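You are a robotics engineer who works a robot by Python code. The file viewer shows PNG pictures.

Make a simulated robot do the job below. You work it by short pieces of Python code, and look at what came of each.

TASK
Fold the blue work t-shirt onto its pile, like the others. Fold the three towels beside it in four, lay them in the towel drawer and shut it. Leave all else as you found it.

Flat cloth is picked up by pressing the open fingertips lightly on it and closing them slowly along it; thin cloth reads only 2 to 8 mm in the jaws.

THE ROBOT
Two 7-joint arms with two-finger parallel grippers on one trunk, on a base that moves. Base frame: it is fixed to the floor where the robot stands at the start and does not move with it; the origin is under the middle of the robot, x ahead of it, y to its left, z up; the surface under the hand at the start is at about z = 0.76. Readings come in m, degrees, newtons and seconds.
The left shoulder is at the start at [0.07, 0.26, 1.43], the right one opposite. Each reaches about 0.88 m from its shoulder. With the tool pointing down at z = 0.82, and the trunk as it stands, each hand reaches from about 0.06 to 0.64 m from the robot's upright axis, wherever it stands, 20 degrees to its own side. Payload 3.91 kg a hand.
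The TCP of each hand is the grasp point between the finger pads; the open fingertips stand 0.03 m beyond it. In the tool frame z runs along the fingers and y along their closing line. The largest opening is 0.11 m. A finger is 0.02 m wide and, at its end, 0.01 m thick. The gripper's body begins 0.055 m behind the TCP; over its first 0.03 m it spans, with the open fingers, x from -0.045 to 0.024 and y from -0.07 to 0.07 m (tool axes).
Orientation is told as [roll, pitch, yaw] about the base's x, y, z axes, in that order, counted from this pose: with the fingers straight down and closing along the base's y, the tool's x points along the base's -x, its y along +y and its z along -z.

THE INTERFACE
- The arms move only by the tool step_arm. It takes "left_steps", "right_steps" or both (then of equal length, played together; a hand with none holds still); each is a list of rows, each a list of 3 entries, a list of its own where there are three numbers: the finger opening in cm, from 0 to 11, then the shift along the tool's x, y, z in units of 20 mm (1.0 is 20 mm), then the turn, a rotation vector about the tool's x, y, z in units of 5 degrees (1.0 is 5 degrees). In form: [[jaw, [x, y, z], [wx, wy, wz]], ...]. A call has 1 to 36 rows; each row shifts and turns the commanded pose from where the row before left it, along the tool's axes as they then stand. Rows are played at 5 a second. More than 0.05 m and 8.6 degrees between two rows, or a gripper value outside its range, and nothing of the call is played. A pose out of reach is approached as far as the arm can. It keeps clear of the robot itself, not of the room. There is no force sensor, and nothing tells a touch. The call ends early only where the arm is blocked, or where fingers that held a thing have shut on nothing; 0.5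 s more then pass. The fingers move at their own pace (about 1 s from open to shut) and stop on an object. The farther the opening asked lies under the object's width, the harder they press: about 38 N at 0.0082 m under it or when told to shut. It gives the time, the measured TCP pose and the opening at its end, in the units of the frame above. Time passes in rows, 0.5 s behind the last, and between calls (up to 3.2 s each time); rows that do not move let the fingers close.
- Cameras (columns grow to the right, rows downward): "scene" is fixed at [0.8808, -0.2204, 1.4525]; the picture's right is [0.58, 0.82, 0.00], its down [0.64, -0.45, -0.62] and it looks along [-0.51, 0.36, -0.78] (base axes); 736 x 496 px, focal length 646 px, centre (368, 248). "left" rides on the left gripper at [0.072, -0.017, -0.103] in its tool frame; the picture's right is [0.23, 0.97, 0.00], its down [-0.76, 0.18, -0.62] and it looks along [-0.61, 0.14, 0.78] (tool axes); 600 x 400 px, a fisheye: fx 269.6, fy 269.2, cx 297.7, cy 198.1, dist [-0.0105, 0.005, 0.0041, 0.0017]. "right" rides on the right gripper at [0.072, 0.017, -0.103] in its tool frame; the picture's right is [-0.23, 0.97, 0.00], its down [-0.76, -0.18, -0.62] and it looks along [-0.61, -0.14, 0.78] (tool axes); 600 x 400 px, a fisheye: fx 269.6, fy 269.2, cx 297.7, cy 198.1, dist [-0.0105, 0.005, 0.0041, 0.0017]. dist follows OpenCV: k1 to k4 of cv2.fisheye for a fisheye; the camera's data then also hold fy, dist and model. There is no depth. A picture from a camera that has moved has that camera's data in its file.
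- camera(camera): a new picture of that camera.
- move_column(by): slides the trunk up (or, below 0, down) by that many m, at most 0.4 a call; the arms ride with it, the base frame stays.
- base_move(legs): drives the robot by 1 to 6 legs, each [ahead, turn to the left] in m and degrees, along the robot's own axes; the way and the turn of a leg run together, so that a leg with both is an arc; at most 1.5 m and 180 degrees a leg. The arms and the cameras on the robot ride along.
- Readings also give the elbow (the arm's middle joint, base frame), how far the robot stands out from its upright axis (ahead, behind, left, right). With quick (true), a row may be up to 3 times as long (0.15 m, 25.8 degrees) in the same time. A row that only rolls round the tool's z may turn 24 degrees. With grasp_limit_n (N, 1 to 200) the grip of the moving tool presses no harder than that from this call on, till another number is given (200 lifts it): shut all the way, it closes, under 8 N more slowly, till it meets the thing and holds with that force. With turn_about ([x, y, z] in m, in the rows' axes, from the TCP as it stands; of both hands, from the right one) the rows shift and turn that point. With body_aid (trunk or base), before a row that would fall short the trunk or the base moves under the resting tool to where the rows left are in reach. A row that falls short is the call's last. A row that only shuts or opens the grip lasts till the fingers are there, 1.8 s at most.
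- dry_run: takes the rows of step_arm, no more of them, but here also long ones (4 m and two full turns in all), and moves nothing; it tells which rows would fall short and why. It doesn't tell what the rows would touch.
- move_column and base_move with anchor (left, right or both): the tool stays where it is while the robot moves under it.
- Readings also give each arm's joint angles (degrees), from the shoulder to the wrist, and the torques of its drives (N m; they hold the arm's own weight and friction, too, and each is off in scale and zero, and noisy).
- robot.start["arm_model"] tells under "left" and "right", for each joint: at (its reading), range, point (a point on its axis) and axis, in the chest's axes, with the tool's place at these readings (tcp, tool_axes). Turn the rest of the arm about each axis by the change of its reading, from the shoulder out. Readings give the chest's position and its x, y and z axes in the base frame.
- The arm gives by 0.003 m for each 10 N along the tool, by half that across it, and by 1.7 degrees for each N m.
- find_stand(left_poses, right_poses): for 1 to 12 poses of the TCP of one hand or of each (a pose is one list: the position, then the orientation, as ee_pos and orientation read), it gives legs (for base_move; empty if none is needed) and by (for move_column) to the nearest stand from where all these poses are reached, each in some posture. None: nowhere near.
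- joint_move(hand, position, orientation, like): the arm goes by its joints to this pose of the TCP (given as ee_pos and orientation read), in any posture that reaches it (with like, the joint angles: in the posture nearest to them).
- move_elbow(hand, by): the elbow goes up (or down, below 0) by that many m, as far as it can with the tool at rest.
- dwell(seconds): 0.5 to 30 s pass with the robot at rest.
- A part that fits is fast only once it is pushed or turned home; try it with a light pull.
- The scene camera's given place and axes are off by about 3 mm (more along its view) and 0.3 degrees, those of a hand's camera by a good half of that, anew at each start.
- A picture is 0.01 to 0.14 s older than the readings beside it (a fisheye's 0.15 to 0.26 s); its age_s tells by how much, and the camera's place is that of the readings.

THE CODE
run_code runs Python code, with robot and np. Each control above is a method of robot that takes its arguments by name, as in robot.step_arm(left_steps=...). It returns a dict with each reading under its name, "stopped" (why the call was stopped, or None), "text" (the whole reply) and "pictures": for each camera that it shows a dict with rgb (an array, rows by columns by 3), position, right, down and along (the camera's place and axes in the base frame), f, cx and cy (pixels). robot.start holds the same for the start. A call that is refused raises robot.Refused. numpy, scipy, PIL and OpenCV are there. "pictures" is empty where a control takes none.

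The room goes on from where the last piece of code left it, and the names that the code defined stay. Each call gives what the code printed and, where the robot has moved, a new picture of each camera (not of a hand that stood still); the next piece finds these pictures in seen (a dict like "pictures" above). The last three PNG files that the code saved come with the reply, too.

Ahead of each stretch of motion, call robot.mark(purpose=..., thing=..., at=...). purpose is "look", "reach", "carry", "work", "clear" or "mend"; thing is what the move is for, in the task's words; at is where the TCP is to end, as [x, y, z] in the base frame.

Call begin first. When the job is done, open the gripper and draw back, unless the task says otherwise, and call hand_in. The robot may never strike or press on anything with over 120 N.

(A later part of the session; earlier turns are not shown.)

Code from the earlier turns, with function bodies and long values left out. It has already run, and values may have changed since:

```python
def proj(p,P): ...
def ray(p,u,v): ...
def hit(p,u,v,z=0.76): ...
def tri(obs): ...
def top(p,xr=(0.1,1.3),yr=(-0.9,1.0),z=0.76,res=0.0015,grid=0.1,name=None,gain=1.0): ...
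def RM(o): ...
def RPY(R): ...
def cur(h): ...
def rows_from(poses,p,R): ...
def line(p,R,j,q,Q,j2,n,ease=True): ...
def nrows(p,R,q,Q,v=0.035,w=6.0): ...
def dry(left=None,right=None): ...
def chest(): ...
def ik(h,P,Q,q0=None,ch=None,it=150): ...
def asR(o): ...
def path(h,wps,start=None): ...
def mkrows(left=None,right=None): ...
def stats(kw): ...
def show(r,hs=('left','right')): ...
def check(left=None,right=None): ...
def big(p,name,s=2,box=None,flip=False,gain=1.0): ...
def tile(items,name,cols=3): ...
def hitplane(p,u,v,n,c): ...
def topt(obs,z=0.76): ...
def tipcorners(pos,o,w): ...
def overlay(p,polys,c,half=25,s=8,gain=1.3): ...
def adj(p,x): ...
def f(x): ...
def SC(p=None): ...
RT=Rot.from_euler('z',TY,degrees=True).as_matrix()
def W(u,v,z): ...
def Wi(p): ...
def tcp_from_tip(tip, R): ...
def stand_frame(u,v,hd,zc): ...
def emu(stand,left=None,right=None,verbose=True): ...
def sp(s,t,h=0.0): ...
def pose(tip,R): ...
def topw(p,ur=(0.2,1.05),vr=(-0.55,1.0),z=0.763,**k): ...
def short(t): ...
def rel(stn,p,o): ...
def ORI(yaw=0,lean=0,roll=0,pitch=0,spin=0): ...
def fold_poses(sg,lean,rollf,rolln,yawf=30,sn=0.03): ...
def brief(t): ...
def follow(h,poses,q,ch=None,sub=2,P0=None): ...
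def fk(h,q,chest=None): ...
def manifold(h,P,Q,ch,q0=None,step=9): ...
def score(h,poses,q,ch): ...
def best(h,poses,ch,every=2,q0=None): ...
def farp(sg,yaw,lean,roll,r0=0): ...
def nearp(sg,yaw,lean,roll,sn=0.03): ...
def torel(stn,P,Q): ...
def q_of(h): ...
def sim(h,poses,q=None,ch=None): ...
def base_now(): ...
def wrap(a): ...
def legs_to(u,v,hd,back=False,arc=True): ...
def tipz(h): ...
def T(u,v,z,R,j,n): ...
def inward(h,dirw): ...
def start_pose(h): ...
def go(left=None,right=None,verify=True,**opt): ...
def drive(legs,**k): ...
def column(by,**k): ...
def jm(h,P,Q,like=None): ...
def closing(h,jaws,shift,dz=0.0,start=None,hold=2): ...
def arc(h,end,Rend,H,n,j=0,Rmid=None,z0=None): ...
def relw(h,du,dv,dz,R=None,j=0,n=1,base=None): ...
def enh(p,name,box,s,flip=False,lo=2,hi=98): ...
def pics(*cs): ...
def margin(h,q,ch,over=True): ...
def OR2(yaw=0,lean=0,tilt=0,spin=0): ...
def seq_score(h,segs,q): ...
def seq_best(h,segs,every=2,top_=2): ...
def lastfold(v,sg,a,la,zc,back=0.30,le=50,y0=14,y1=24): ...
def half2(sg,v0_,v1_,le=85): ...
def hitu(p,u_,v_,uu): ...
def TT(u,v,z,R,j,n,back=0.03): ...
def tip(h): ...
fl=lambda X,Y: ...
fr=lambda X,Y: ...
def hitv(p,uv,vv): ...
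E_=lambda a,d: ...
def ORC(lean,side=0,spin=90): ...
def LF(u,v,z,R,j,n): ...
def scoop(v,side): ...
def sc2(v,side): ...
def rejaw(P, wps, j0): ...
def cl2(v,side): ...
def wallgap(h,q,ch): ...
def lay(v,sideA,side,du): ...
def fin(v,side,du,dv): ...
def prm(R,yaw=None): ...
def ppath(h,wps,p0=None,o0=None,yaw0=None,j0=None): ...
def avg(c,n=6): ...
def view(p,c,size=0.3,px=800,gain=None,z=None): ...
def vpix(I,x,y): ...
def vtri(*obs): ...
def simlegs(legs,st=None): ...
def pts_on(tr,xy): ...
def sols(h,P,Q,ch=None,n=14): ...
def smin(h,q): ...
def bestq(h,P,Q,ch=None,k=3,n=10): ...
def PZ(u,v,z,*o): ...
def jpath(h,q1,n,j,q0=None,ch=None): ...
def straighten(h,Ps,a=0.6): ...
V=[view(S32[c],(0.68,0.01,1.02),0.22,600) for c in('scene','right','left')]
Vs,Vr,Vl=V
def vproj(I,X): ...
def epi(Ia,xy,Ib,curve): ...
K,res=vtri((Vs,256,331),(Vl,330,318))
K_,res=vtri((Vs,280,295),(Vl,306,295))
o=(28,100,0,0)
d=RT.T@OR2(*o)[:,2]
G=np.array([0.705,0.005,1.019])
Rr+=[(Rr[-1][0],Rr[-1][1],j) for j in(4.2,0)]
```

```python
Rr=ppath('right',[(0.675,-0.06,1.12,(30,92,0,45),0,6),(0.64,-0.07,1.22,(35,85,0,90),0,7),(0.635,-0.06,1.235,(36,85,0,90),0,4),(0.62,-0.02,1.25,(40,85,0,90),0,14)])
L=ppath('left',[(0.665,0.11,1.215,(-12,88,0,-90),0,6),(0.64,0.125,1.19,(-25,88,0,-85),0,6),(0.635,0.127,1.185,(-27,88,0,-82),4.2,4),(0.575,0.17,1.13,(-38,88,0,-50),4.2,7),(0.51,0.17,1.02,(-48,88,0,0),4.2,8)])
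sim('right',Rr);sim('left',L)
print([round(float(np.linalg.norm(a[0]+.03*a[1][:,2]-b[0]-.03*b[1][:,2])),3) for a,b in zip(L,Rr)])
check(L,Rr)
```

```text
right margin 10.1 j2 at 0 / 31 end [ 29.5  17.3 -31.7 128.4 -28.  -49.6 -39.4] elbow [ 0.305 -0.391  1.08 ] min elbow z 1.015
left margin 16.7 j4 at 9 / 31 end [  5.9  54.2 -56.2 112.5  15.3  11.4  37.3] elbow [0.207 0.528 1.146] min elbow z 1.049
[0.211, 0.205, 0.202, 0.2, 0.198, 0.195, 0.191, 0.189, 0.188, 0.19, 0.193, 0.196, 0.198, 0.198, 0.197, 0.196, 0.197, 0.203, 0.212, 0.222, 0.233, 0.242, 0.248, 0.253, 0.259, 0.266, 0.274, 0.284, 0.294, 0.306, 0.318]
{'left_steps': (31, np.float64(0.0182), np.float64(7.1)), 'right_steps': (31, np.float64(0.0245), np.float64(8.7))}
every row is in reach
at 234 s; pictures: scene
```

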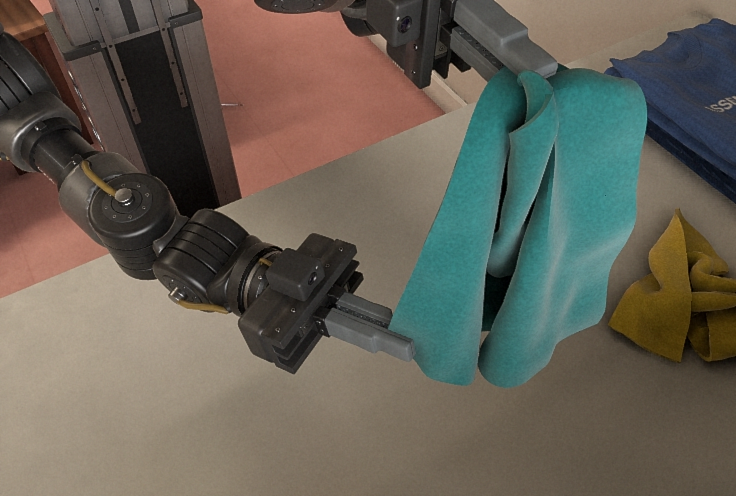

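```python
Rr=ppath('right',[(0.675,-0.06,1.12,(30,92,0,45),0,7),(0.64,-0.07,1.22,(35,85,0,90),0,7),(0.635,-0.06,1.235,(36,85,0,90),0,4),(0.62,-0.02,1.25,(40,85,0,90),0,14)])
L=ppath('left',[(0.665,0.11,1.215,(-12,88,0,-90),0,7),(0.64,0.125,1.19,(-25,88,0,-85),0,6),(0.635,0.127,1.185,(-27,88,0,-82),4.2,4),(0.575,0.17,1.13,(-38,88,0,-50),4.2,7),(0.51,0.17,1.02,(-48,88,0,0),4.2,8)])
if check(L,Rr):
    robot.mark(purpose='work',thing='teal towel',at=[float(a) for a in Rr[-1][0]])
    r=go(L,Rr)
```

```text
{'left_steps': (32, np.float64(0.0182), np.float64(7.1)), 'right_steps': (32, np.float64(0.0204), np.float64(8.7))}
every row is in reach
Traceback (most recent call last):
  File "code106", line 5, in <module>
    r=go(L,Rr)
  File "code29", line 7, in go
    r=_go(left,right,verify,**opt)
  File "code6", line 40, in go
    r=robot.step_arm(**kw,**opt);ST['r']=r
Refused: row 10 steps farther than a row can; nothing moved
at 234 s; pictures: scene
```

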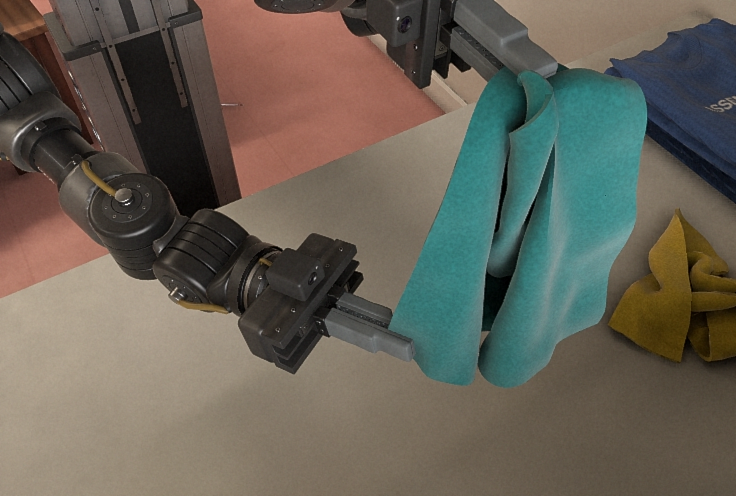

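```python
def retime(left,right,vmax=0.046,wmax=8.3):
    hs=[(h,list(t)) for h,t in(('left',left),('right',right)) if t is not None];n=max(len(t) for _,t in hs)
    hs=[(h,t+[t[-1]]*(n-len(t))) for h,t in hs];prev={h:start_pose(h) for h,_ in hs};out={h:[] for h,_ in hs}
    for i in range(n):
        k=max(nrows(*prev[h],t[i][0],t[i][1],vmax,wmax) for h,t in hs)
        for h,t in hs:
            out[h]+=line(*prev[h],0,t[i][0],t[i][1],t[i][2],k,False);prev[h]=(t[i][0],t[i][1])
    return out.get('left'),out.get('right')
def play(left=None,right=None,purpose=None,thing=None,at=None,**opt):
    left,right=retime(left,right);n=len(left if left is not None else right)
    if purpose:
        a=(left if (at=='left' or right is None) else right)[-1][0];robot.mark(purpose=purpose,thing=thing,at=[float(x) for x in a])
    k=-(-n//36);m=-(-n//k)
    for i in range(0,n,m):
        r=go(left[i:i+m] if left is not None else None,right[i:i+m] if right is not None else None,**opt)
        if r['stopped']:break
    return r
r=play(L,Rr,'work','teal towel')
```

```text
left err mm [-1.1  0.4 -0.1]
right err mm [-0.6  0.3  0.1]
left [0.5016, 0.1563, 1.0209] [-2.5, -88.1, -49.6] w 0.0418 q [5.2, 54.0, -55.5, 112.5, 15.1, 11.6, 37.1] elb [0.204, 0.527, 1.146]
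right [0.592, -0.0825, 1.2527] [-84.9, -0.1, 125.6] w 0.0027 q [29.5, 17.5, -32.2, 128.5, -27.4, -50.0, -39.5] elb [0.305, -0.391, 1.081]
t 240.8 stopped None base [0.058, -0.0189, -4.0] chest [0.0572, -0.0151, 1.386]
at 241 s; pictures: scene, right, left
```

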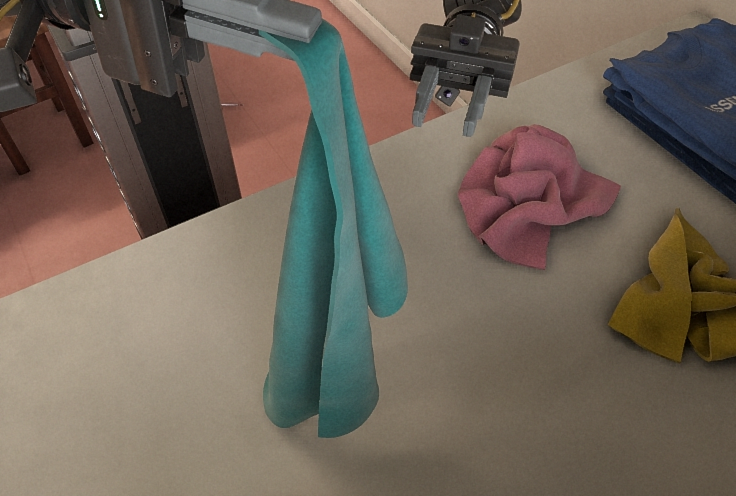

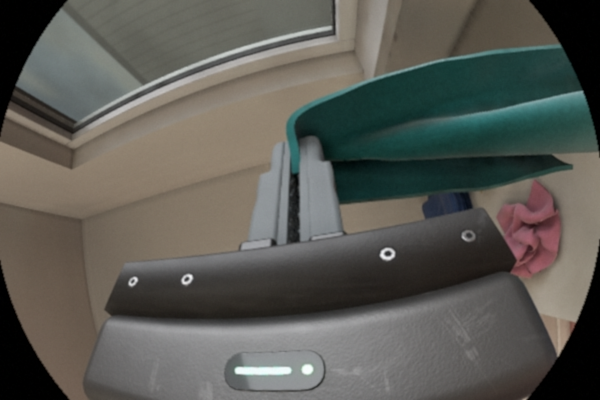

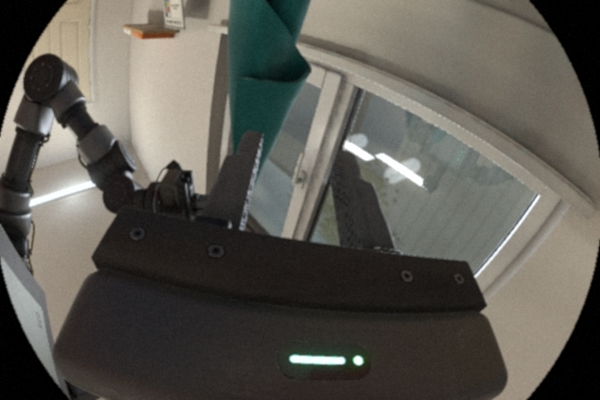

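```python
S33=pics()
V=[view(S33[c],(0.63,0.01,0.98),0.5,640) for c in('scene','right','left')]
tile(V,'/tmp/a.png',3)
```

```text
at 244 s; pictures: a.png
```

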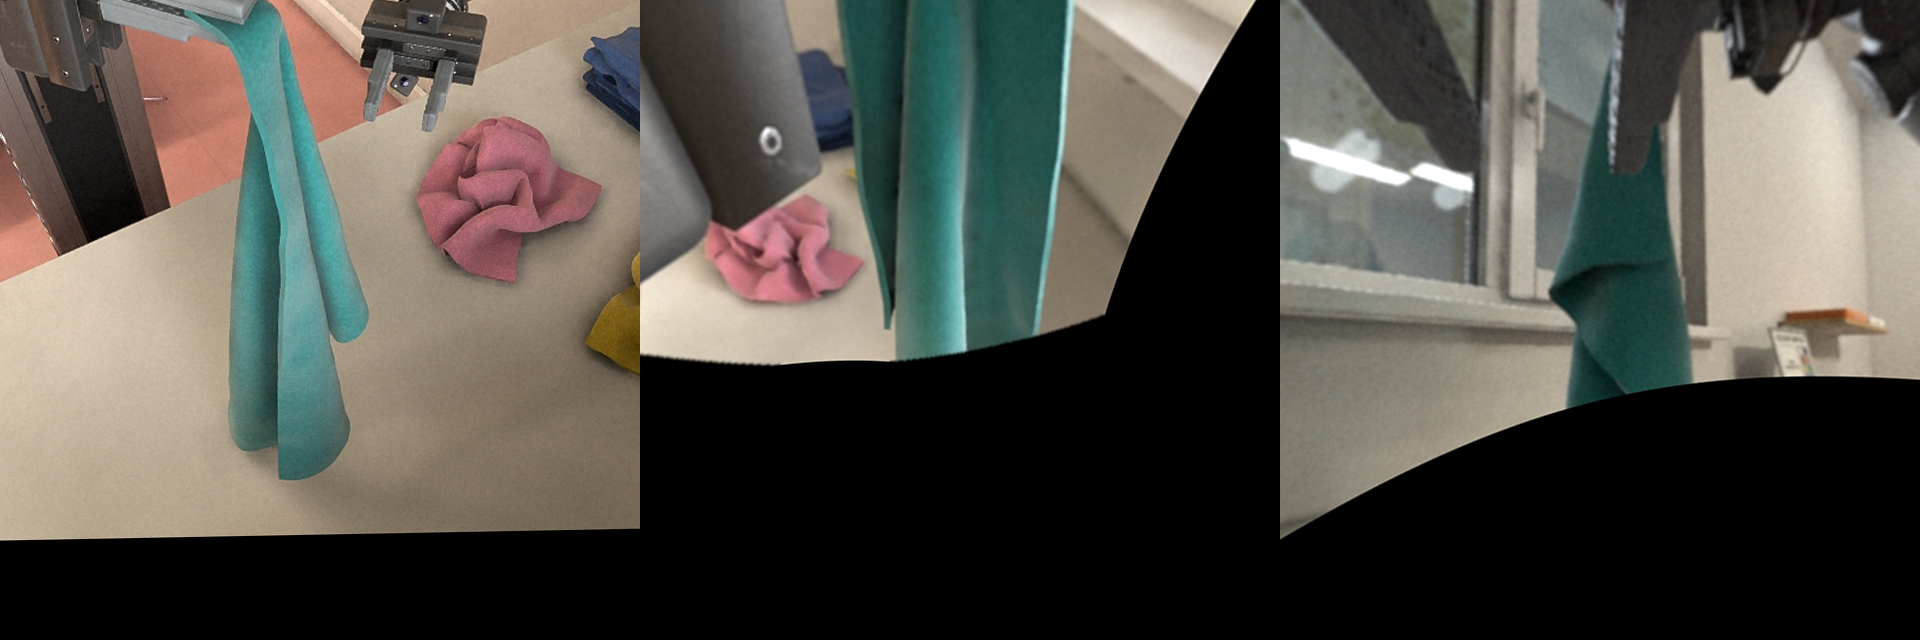

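```python
Vs,Vr,Vl=V
A,res=vtri((Vr,248,328),(Vl,397,262));print(A,res,vproj(Vs,A))
F,res=vtri((Vs,358,335),(Vl,271,292));print('fold',F,res,vproj(Vr,F))
print('other corner on z', [Wi(hit(*vpix(Vs,279,479),z)).round(3) for z in(0.8,0.85,0.9)])
V2=[view(S33[c],A,0.2,640) for c in('scene','right','left')]
tile(V2,'/tmp/a.png',3)
```

```text
[ 0.5722 -0.0074  1.0209] [0.0021 0.0021] [260. 247.]
fold [0.6725 0.0194 1.005 ] [0.0026 0.0026] [367. 275.]
other corner on z [array([ 0.661, -0.055,  0.8  ]), array([ 0.679, -0.063,  0.85 ]), array([ 0.697, -0.071,  0.9  ])]
at 244 s; pictures: a.png
```

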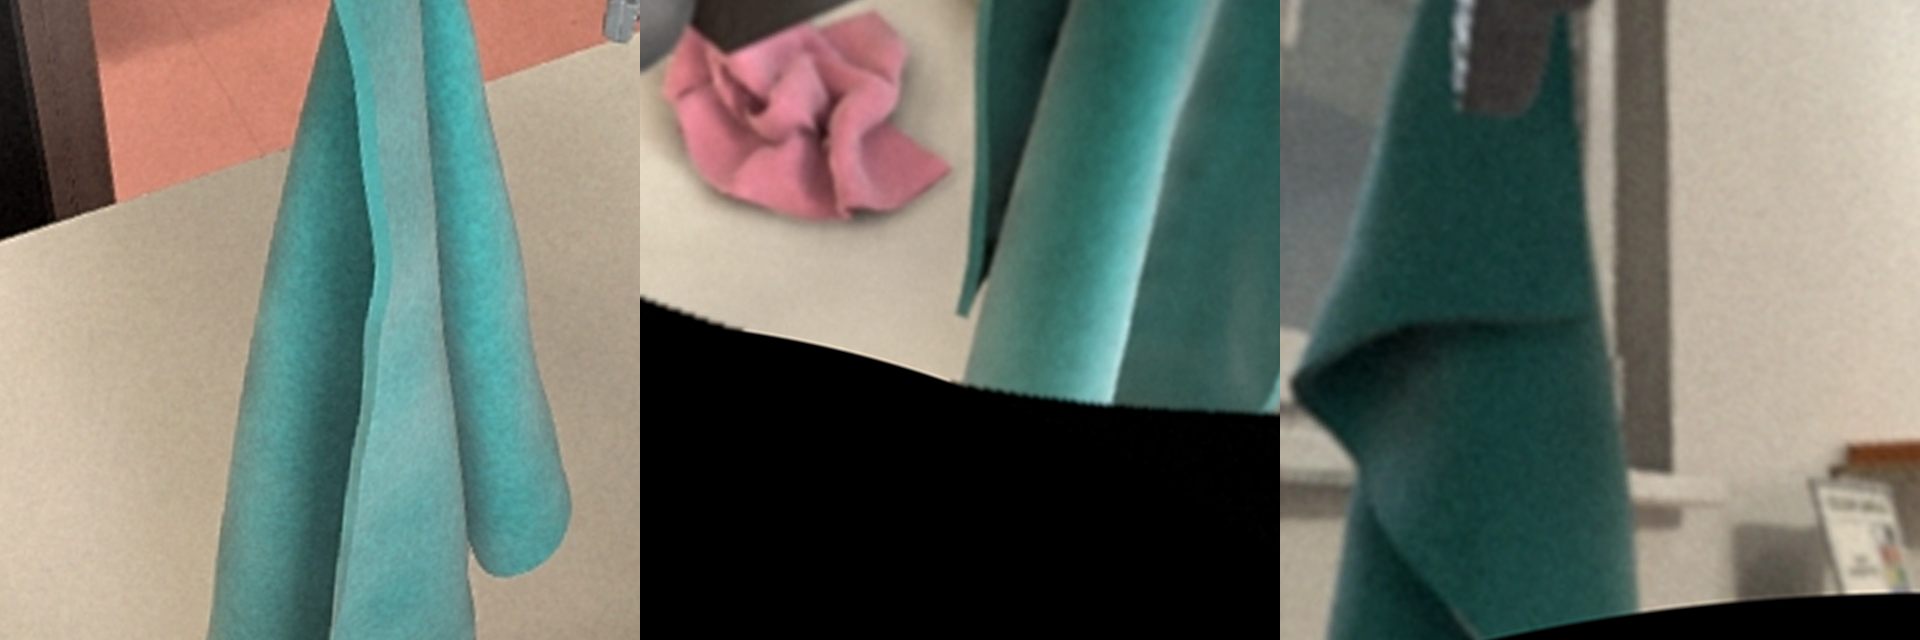

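```python
for pos,o in(((0.68,-0.04,1.27),(-8,88,0,90)),((0.68,-0.04,1.27),(-8,95,0,90)),((0.70,-0.05,1.27),(-12,92,0,90))):
    Rr=ppath('right',[(*pos,o,0,12)]);q=sim('right',Rr);print(smin('right',q))
L=ppath('left',[(0.575,0.085,1.045,(-38,88,0,0),3.6,12)]);q=sim('left',L)
L2=ppath('left',[(0.69,-0.005,1.055,(-35,95,0,0),3.6,12)]);q=sim('left',L2)
```

```text
right margin -6.0 j2 at 6 / 12 end [  26.7  -22.   -45.6  108.7   74.   -29.4 -137.4] elbow [ 0.293 -0.13   1.09 ] min elbow z 1.036
0.11281179140929397
right margin -6.0 j2 at 7 / 12 end [  20.5  -22.   -42.   108.1   60.1  -20.7 -131.1] elbow [ 0.262 -0.129  1.073] min elbow z 1.033
0.1267683316799078
right margin -6.0 j2 at 6 / 12 end [  26.6  -22.   -42.6  103.    68.3  -22.6 -131. ] elbow [ 0.294 -0.131  1.09 ] min elbow z 1.035
0.1262028417385699
left margin 30.1 j4 at 5 / 12 end [ 11.6  37.2 -55.6 113.3  16.7  -9.5  29.4] elbow [0.24  0.442 1.079] min elbow z 1.079
left margin 32.2 j4 at 0 / 12 end [ 23.9  17.2 -55.6  88.9  17.   -2.8  28.1] elbow [0.316 0.315 1.056] min elbow z 1.056
at 244 s; pictures: none, as the robot has not moved
```

```python
for v in(-0.05,-0.10):
  for yaw in(10,0):
    for lean in(95,108):
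        Rr=ppath('right',[(0.66,(v-0.02)/2,1.27,(30,lean,0,90),0,5),(0.69,v,1.28,(yaw,lean,0,90),0,7)]);print(v,yaw,lean,end=' ');q=sim('right',Rr)
for v,hd in((-0.06,-25),(-0.06,-35),(-0.01,-20)):
    L2=ppath('left',[(0.69,v,1.055,(hd,95,0,0),3.6,12)]);q=sim('left',L2)
```

```text
-0.05 10 95 right margin 0.5 j2 at 11 / 12 end [  17.8  -15.5  -28.3  117.9   28.4  -40.1 -116. ] elbow [ 0.253 -0.174  1.051] min elbow z 1.04
-0.05 10 108 right margin 4.3 j2 at 11 / 12 end [  14.6  -11.7  -27.2  112.6   18.5  -19.8 -106.1] elbow [ 0.234 -0.197  1.037] min elbow z 1.03
-0.05 0 95 right margin -6.0 j2 at 11 / 12 end [  17.8  -22.   -32.4  113.9   43.5  -30.1 -129.1] elbow [ 0.25  -0.132  1.066] min elbow z 1.039
-0.05 0 108 right margin -3.4 j2 at 11 / 12 end [  13.4  -19.4  -28.6  109.1   27.9  -12.5 -118.3] elbow [ 0.226 -0.148  1.05 ] min elbow z 1.029
-0.1 10 95 right margin 7.2 j2 at 11 / 12 end [  17.8   -8.8  -23.5  122.2   21.4  -44.6 -107.5] elbow [ 0.254 -0.219  1.04 ] min elbow z 1.038
-0.1 10 108 right margin 10.5 j2 at 11 / 12 end [ 14.4  -5.5 -23.3 116.7  14.9 -23.  -99.6] elbow [ 0.233 -0.24   1.029] min elbow z 1.028
-0.1 0 95 right margin -4.1 j2 at 11 / 12 end [  16.1  -20.1  -24.6  119.5   35.4  -35.5 -127.3] elbow [ 0.243 -0.147  1.057] min elbow z 1.036
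-0.1 0 108 right margin 1.9 j2 at 11 / 12 end [  13.   -14.1  -24.6  114.2   24.8  -17.3 -114.1] elbow [ 0.225 -0.183  1.038] min elbow z 1.027
left margin 20.0 j2 at 11 / 12 end [ 21.2   4.  -56.2  83.8  28.9  -7.   15.9] elbow [0.298 0.23  1.039] min elbow z 1.036
left margin 26.0 j2 at 11 / 12 end [ 24.8  10.  -57.3  84.4  18.8  -3.8  24.5] elbow [0.321 0.268 1.051] min elbow z 1.049
left margin 23.4 j2 at 11 / 12 end [ 18.8   7.4 -54.3  88.2  32.1  -8.4  14.5] elbow [0.285 0.254 1.034] min elbow z 1.033
at 244 s; pictures: none, as the robot has not moved
```

```python
Rr=ppath('right',[(0.655,-0.06,1.265,(28,98,0,90),0,5),(0.69,-0.10,1.28,(10,104,0,90),0,7)])
L=ppath('left',[(0.53,0.10,1.04,(-40,86,0,0),3.6,5),(0.575,-0.02,1.055,(-25,86,0,0),3.6,7)])
sim('right',Rr);sim('left',L)
r=play(L,Rr,'reach','teal towel',at='left')
```

```text
right margin 9.5 j2 at 11 / 12 end [  15.    -6.5  -23.   118.7   15.8  -29.7 -101.4] elbow [ 0.237 -0.233  1.032] min elbow z 1.029
left margin 24.7 j4 at 5 / 12 end [  7.3  12.2 -57.8 111.3  33.5 -23.3   2.6] elbow [0.213 0.289 1.016] min elbow z 1.016
left err mm [-0.1  0.7  0.2]
right err mm [-0.6  0.4  0.2]
left [0.5458, -0.0468, 1.0573] [-1.6, -86.0, -27.7] w 0.0357 q [7.8, 12.6, -58.4, 111.7, 34.0, -23.7, 2.9] elb [0.216, 0.292, 1.015]
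right [0.6513, -0.1528, 1.2729] [-104.1, -0.1, 95.9] w 0.0027 q [14.8, -7.2, -22.2, 119.0, 14.8, -29.9, -101.6] elb [0.236, -0.229, 1.03]
t 247.4 stopped None base [0.058, -0.0189, -4.0] chest [0.0574, -0.0147, 1.3846]
at 247 s; pictures: scene, right, left
```

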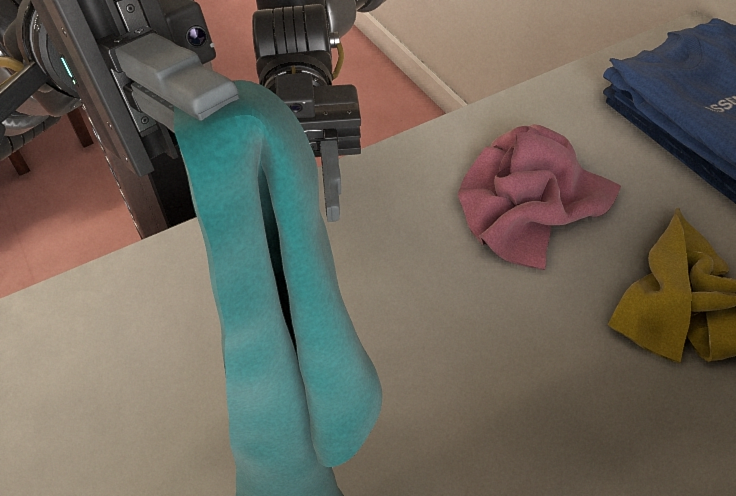

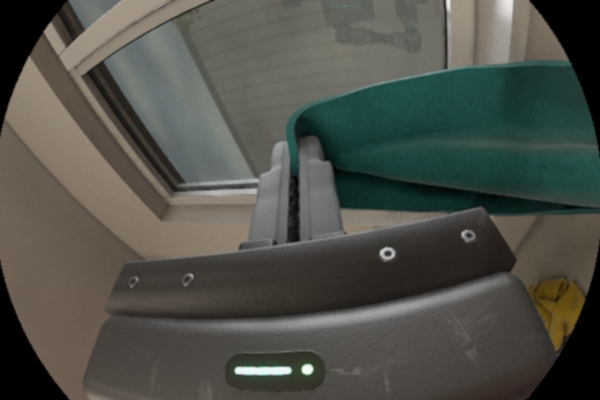

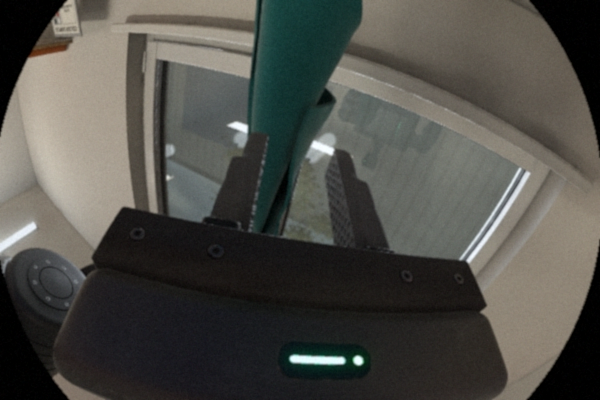

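```python
def avgs(*cs,n=4): return {c:(SC(avg(c,n)) if c=='scene' else avg(c,n)) for c in cs}
S34={c:avg(c,4) for c in('right','left')};S34['scene']=pics('scene')['scene']
V=[view(S34[c],(0.66,-0.07,1.07),0.26,640,gain=g) for c,g in(('scene',None),('right',2.2),('left',2.8))]
tile(V,'/tmp/a.png',3)
```

```text
at 251 s; pictures: a.png
```

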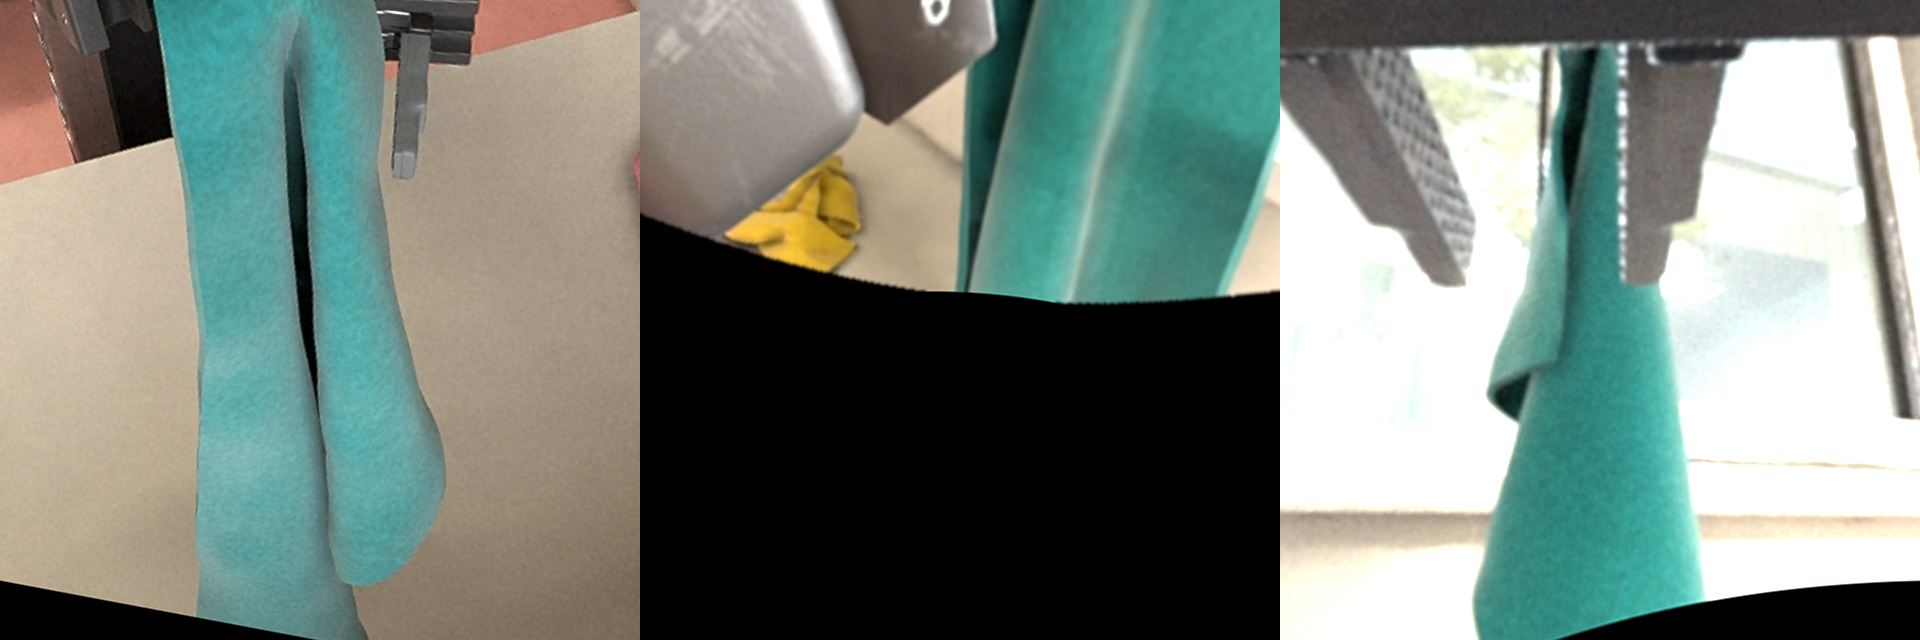

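```python
Vs,Vr,Vl=V
cur_=[(328,0),(325,150),(321,290),(319,380)]
for xy in((277,361),(284,300),(284,220),(276,150)): print(xy,epi(Vl,xy,Vr,cur_))
print('flap fold',epi(Vl,(208,395),Vs,[(425,400),(446,470),(420,550),(360,585)]))
print('cams',Wi(S34['right']['position']).round(3),Wi(S34['left']['position']).round(3))
# rays bounding the central fold at the corner's height
for nm,I,xy in(('R left sil',Vr,(333,290)),('R right sil',Vr,(432,290)),('L right sil',Vl,(396,361)),('L left sil',Vl,(238,420)),('L corner',Vl,(277,361))):
    p,x,y=vpix(I,*xy);d=RT.T@ray(p,x,y);o=Wi(p['position']);print(nm,[(o+d*t).round(3) for t in((0.2,0.25,0.3))])
```

```text
(277, 361) (array([ 0.6699, -0.0557,  1.0534]), array([0.0001, 0.0001]))
(284, 300) (array([ 0.6687, -0.058 ,  1.0794]), array([0.0003, 0.0003]))
(284, 220) (array([ 0.6704, -0.0574,  1.1177]), array([0.0003, 0.0003]))
(276, 150) (array([ 0.6731, -0.054 ,  1.1537]), array([0.0001, 0.0001]))
flap fold (array([ 0.7301, -0.0428,  1.0494]), array([0.0005, 0.0005]))
cams [ 0.578 -0.193  1.23 ] [0.444 0.024 0.992]
R left sil [array([ 0.662, -0.076,  1.091]), array([ 0.683, -0.047,  1.056]), array([ 0.703, -0.018,  1.021])]
R right sil [array([ 0.69 , -0.099,  1.094]), array([ 0.718, -0.075,  1.06 ]), array([ 0.746, -0.052,  1.026])]
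L right sil [array([ 0.61 , -0.075,  1.041]), array([ 0.652, -0.1  ,  1.054]), array([ 0.693, -0.125,  1.066])]
L left sil [array([ 0.634, -0.03 ,  1.023]), array([ 0.681, -0.044,  1.031]), array([ 0.729, -0.057,  1.038])]
L corner [array([ 0.627, -0.04 ,  1.042]), array([ 0.672, -0.056,  1.054]), array([ 0.718, -0.072,  1.066])]
at 251 s; pictures: none, as the robot has not moved
```

```python
o=(-6,90,0,0)
L=ppath('left',[(0.645,-0.0435,1.067,(-8,89,0,0),3.0,7),(0.702,-0.0495,1.068,o,3.0,7)])
sim('left',L)
if check(L,None): r=play(L,None,'reach','teal towel')
```

```text
left margin 6.3 j2 at 13 / 14 end [ 18.2  -9.7 -50.9  81.2  45.7 -12.9  -1.5] elbow [0.273 0.144 1.04 ] min elbow z 1.011
{'left_steps': (14, np.float64(0.012), np.float64(3.5))}
every row is in reach
left err mm [-0.6  0.5 -0.3]
left [0.6664, -0.095, 1.0677] [-134.1, -89.8, 123.6] w 0.0296 q [21.6, -6.7, -57.9, 80.4, 50.9, -16.1, 3.6] elb [0.292, 0.159, 1.045]
t 257.0 stopped None base [0.058, -0.0189, -4.0] chest [0.0575, -0.0153, 1.3858]
at 257 s; pictures: scene, left
```

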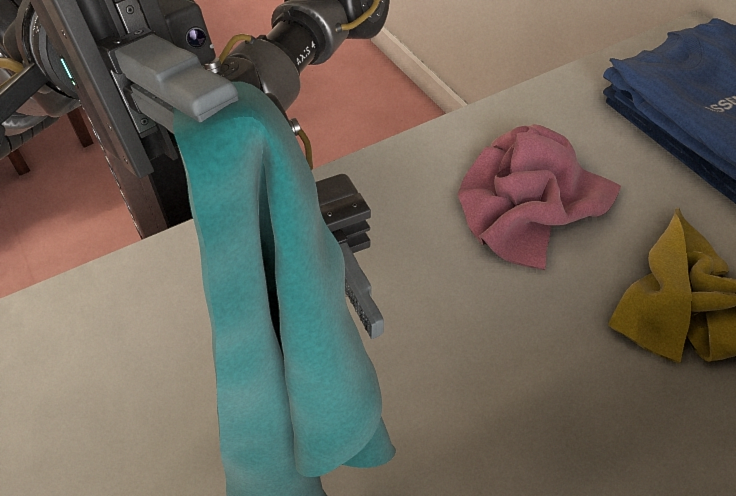

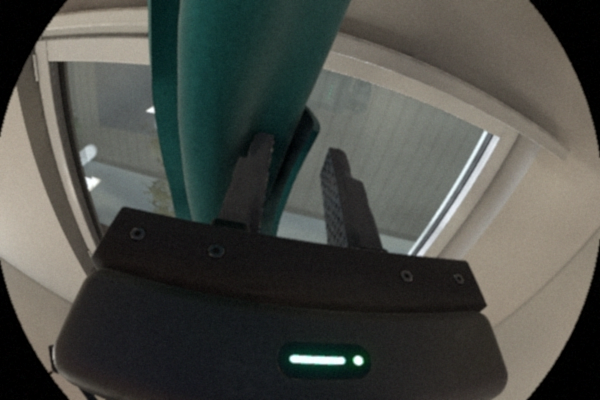

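```python
S35={c:avg(c,4) for c in('right','left')};S35['scene']=pics('scene')['scene']
V=[view(S35[c],(0.70,-0.05,1.07),0.2,640,gain=g) for c,g in(('scene',None),('right',2.2),('left',3.5))]
tile(V,'/tmp/a.png',3)
```

```text
at 261 s; pictures: a.png
```

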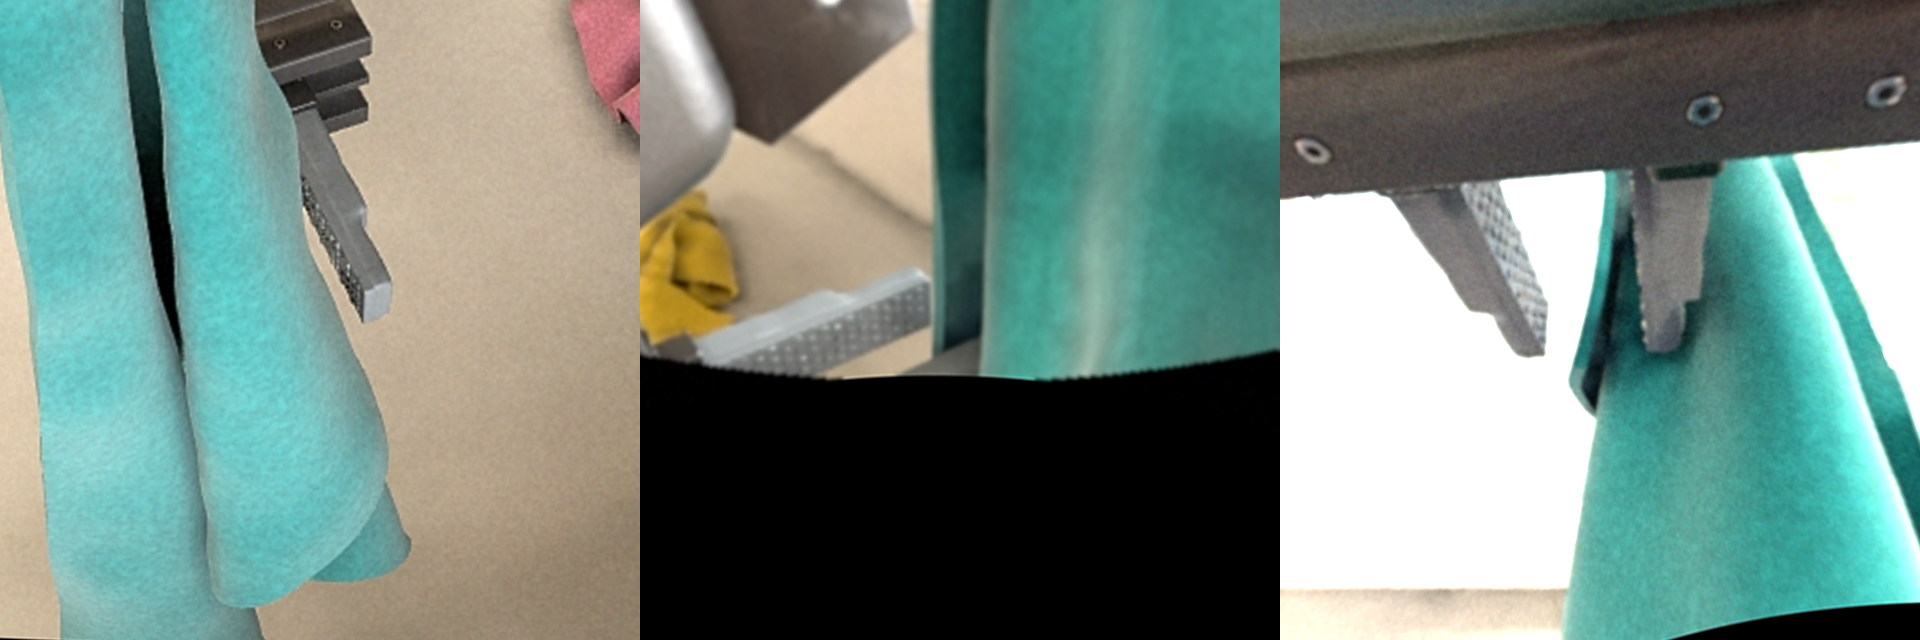

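```python
Vs,Vr,Vl=V
cur_=[(296,0),(298,150),(297,350),(297,450)]
for xy in((294,378),(312,310),(328,230)): print(xy,epi(Vl,xy,Vr,cur_))
p,R,w=cur('left')
for s in(-1,1):
    X=Wi(p+0.03*R[:,2]+s*w/2*R[:,1]);print('finger',s,X.round(3),vproj(Vl,X),vproj(Vr,X),vproj(Vs,X))
print('fold sil',epi(Vl,(325,375),Vr,[(345,0),(343,380),(343,450)]))
```

```text
(294, 378) (array([ 0.6962, -0.0429,  1.0487]), array([0.0001, 0.0001]))
(312, 310) (array([ 0.6932, -0.0476,  1.0697]), array([0.0003, 0.0003]))
(328, 230) (array([ 0.6895, -0.0528,  1.0972]), array([0.0001, 0.0001]))
finger -1 [ 0.7   -0.064  1.068] [364. 325.] [349. 348.] [280. 341.]
finger 1 [ 0.703 -0.035  1.068] [271. 331.] [296. 298.] [367. 310.]
fold sil (array([ 0.7083, -0.052 ,  1.0546]), array([0.0004, 0.0003]))
at 261 s; pictures: none, as the robot has not moved
```

```python
L=ppath('left',[(0.704,-0.028,1.065,(-6,90,0,0),2.6,6)])
r=play(L,None,'reach','teal towel')
S36={c:avg(c,4) for c in('right','left')};S36['scene']=pics('scene')['scene']
V=[view(S36[c],(0.70,-0.04,1.07),0.2,640,gain=g) for c,g in(('scene',None),('right',2.2),('left',3.5))]
tile(V,'/tmp/a.png',3)
```

```text
left err mm [-0.4  0.9  0.3]
left [0.6701, -0.0733, 1.0653] [-132.1, -89.8, 121.6] w 0.0258 q [21.1, -3.8, -57.0, 83.0, 49.6, -16.8, 4.3] elb [0.292, 0.178, 1.041]
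t 262.7 stopped None base [0.058, -0.0189, -4.0] chest [0.0574, -0.0151, 1.3858]
at 263 s; pictures: scene, left, a.png
```

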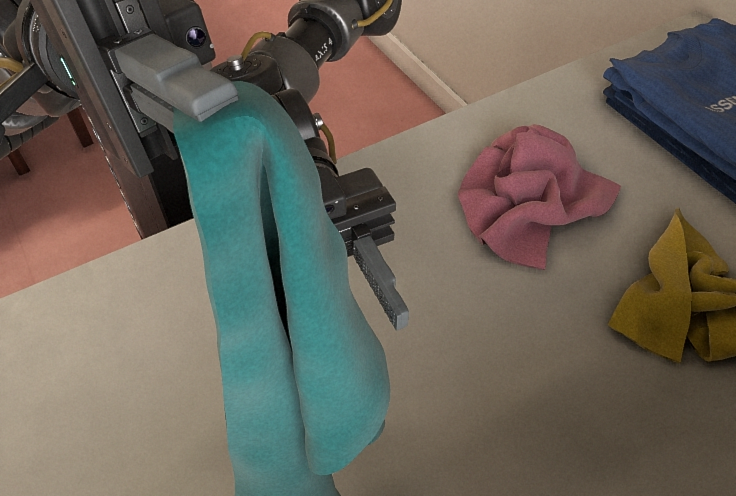

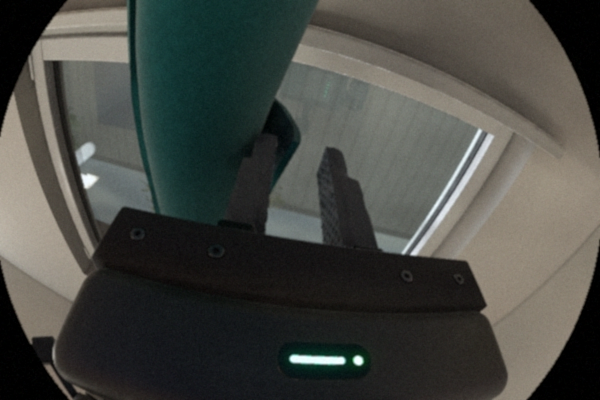

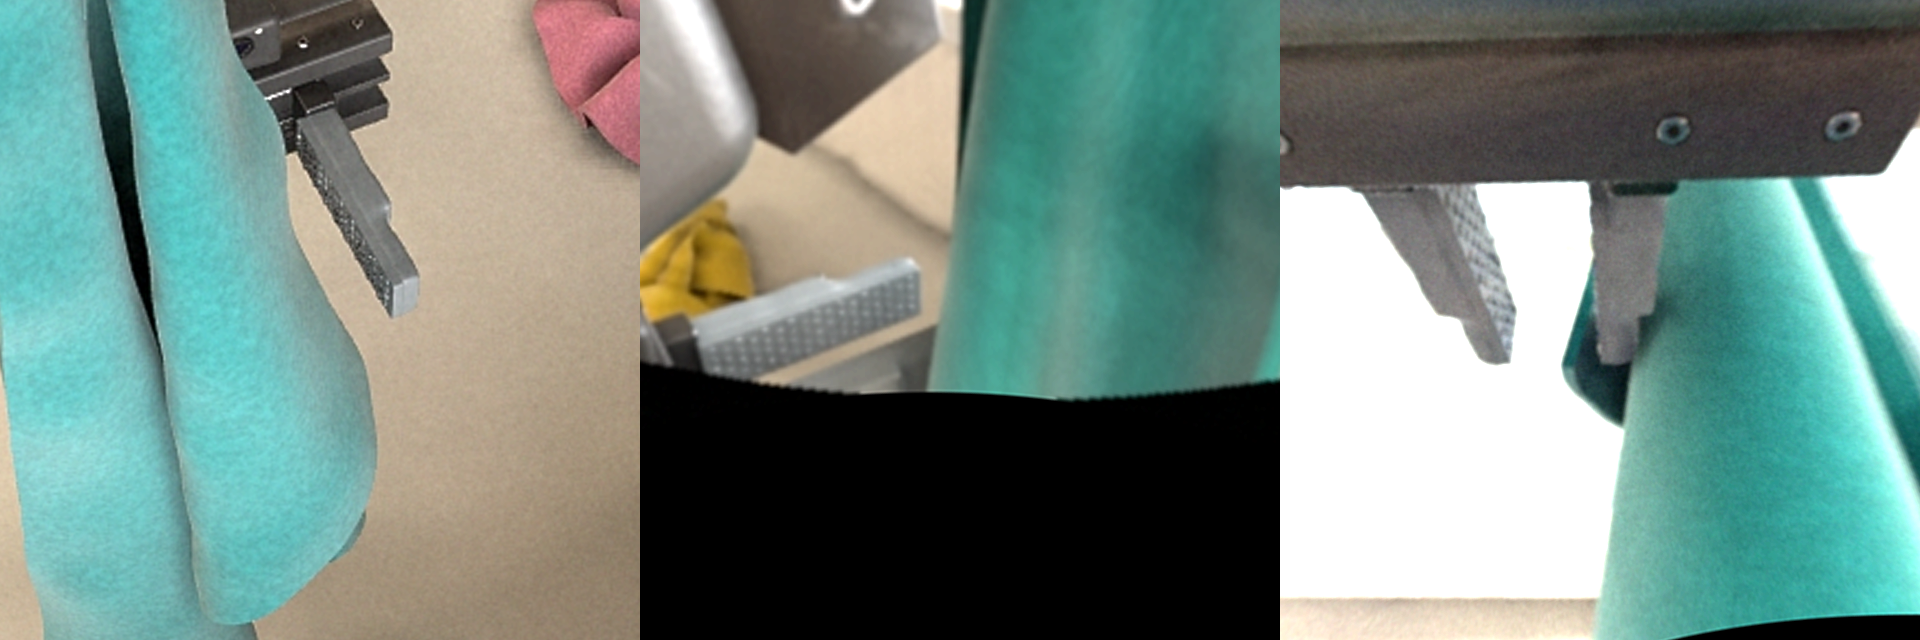

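```python
Vs,Vr,Vl=V
Z=view(S36['left'],(0.70,-0.035,1.062),0.07,800,gain=4.0);Z.save('/tmp/a.png')
for xy in((287,372),(295,395),(312,275)):
    for z in(1.047,1.052,1.07,1.08): print(xy,Wi(hit(*vpix(Vl,*xy),z)).round(3))
print(epi(Vr,(322,60),Vl,[(287,372),(312,275),(345,150),(380,0)]))
p,R,w=cur('left')
for s in(-1,1):
    X=Wi(p+0.03*R[:,2]+s*w/2*R[:,1]);print('finger',s,X.round(3),vproj(Z,X))
```

```text
(287, 372) [ 0.69  -0.03   1.047]
(287, 372) [ 0.701 -0.03   1.052]
(287, 372) [ 0.74  -0.031  1.07 ]
(287, 372) [ 0.762 -0.031  1.08 ]
(295, 395) [ 0.706 -0.033  1.047]
(295, 395) [ 0.718 -0.033  1.052]
(295, 395) [ 0.763 -0.035  1.07 ]
(295, 395) [ 0.788 -0.035  1.08 ]
(312, 275) [ 0.645 -0.034  1.047]
(312, 275) [ 0.652 -0.035  1.052]
(312, 275) [ 0.677 -0.036  1.07 ]
(312, 275) [ 0.69  -0.037  1.08 ]
(array([ 0.6905, -0.0528,  1.1595]), array([0.0001, 0.0001]))
finger -1 [ 0.702 -0.04   1.065] [456. 378.]
finger 1 [ 0.705 -0.014  1.065] [171. 388.]
at 263 s; pictures: a.png
```

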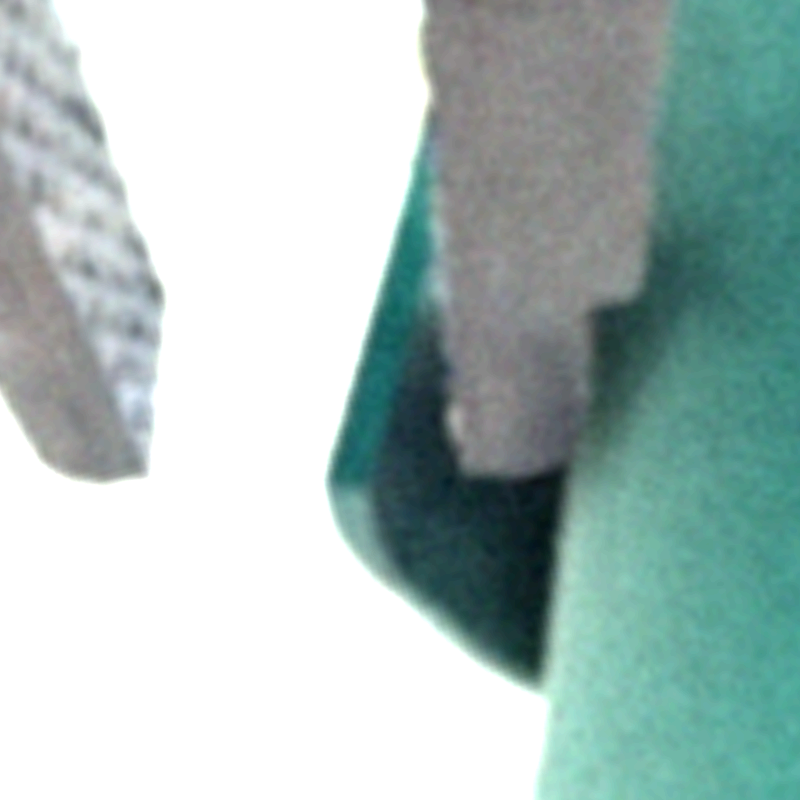

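```python
L=ppath('left',[(0.731,-0.034,1.066,(-6,90,0,0),2.6,7)])
sim('left',L)
r=play(L,None,'reach','teal towel')
S37={c:avg(c,4) for c in('right','left')};S37['scene']=pics('scene')['scene']
V=[view(S37[c],(0.725,-0.035,1.07),s,640,gain=g) for c,g,s in(('scene',None,.2),('right',2.2,.2),('left',3.5,.1))]
tile(V,'/tmp/a.png',3)
```

```text
left margin 10.2 j2 at 6 / 7 end [ 24.3  -5.8 -55.3  76.7  47.4 -16.    7.2] elbow [0.31  0.164 1.053] min elbow z 1.043
left err mm [-0.2  0.5 -0.1]
left [0.6968, -0.0816, 1.0659] [-134.2, -89.8, 123.7] w 0.0258 q [24.1, -5.7, -55.0, 77.0, 46.9, -15.8, 7.3] elb [0.309, 0.165, 1.052]
t 265.3 stopped None base [0.058, -0.0189, -4.0] chest [0.0574, -0.0153, 1.3858]
at 266 s; pictures: scene, left, a.png
```

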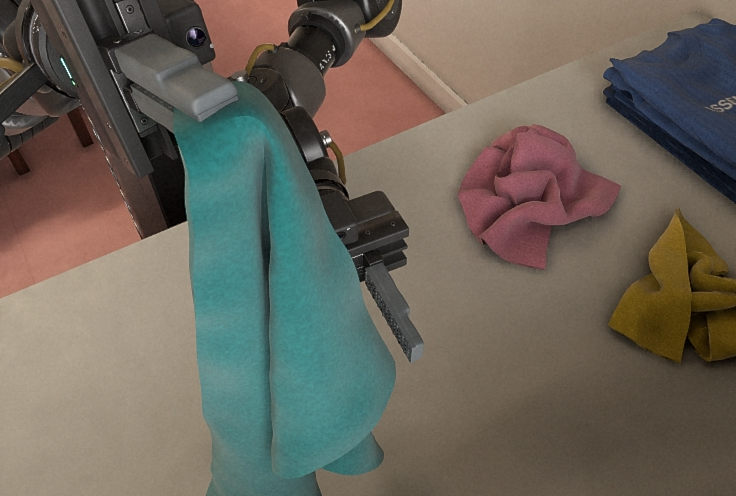

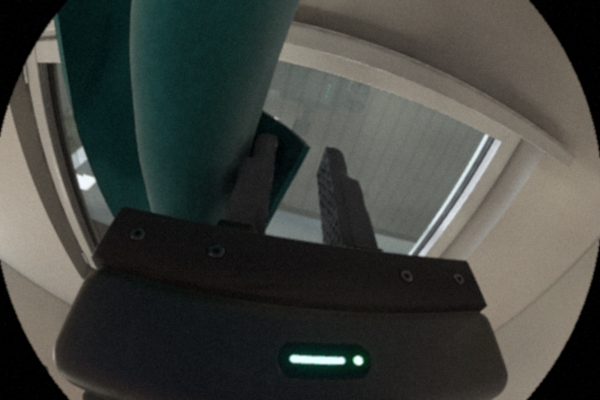

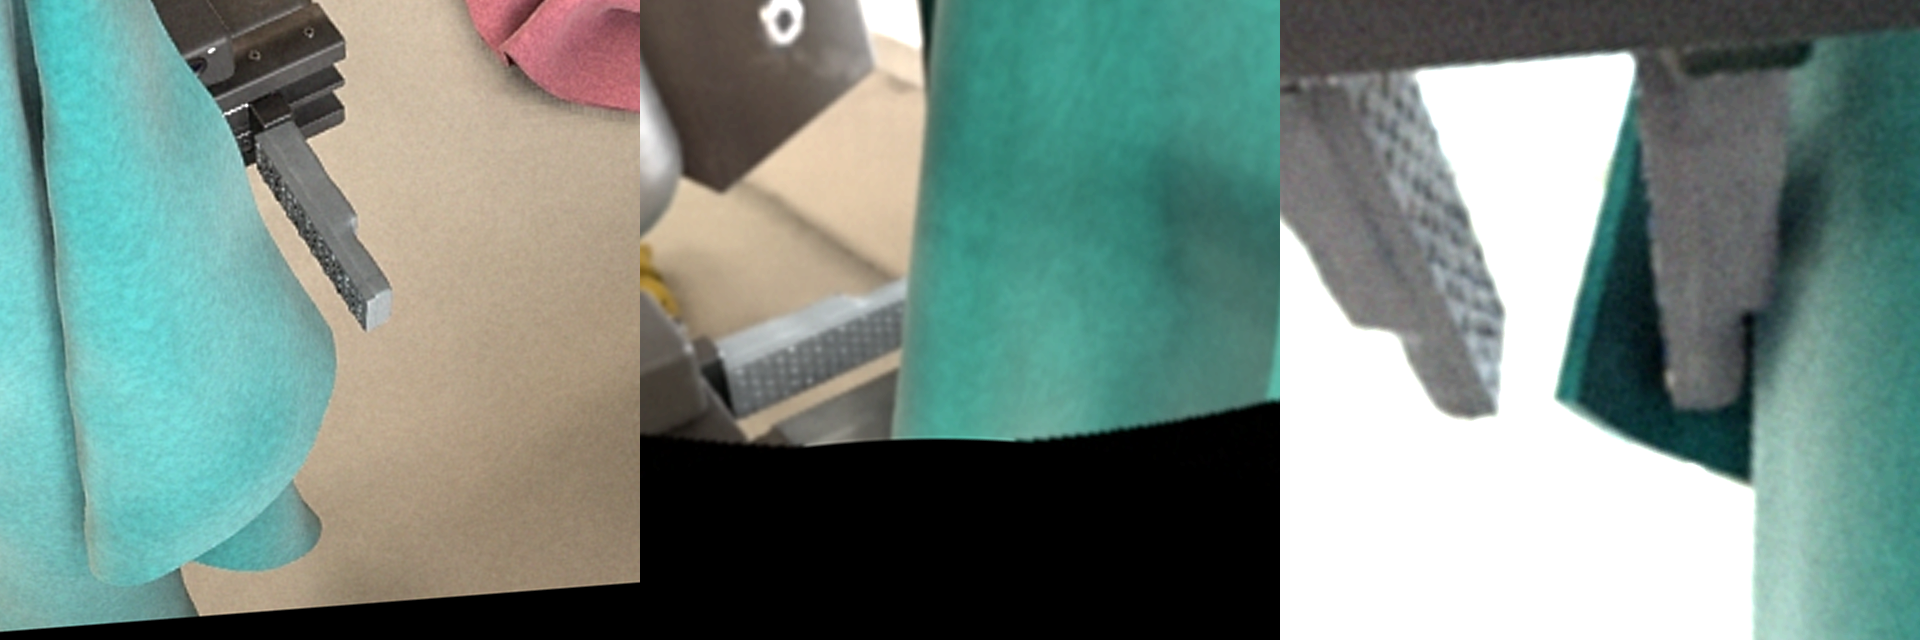

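```python
Vs,Vr,Vl=V
print([Wi(hit(*vpix(Vl,278,400),z)).round(3) for z in(1.048,1.052,1.056)])
p,R=start_pose('left')
r=play([(p,R,1.6),(p,R,0)],None,'reach','teal towel')
S38={c:avg(c,4) for c in('left',)};S38['scene']=pics('scene')['scene']
V=[view(S38[c],(0.725,-0.035,1.07),s,640,gain=g) for c,g,s in(('scene',None,.2),('left',3.5,.1))]
tile(V,'/tmp/a.png',2)
```

```text
[array([ 0.709, -0.03 ,  1.048]), array([ 0.717, -0.029,  1.052]), array([ 0.725, -0.029,  1.056])]
left err mm [0.2 0.7 0.3]
left [0.6972, -0.0814, 1.0663] [-115.4, -89.8, 104.9] w 0.0027 q [24.2, -5.7, -55.0, 77.1, 46.8, -15.9, 7.2] elb [0.31, 0.165, 1.052]
t 267.4 stopped None base [0.058, -0.0189, -4.0] chest [0.0574, -0.0153, 1.3858]
at 268 s; pictures: scene, left, a.png
```

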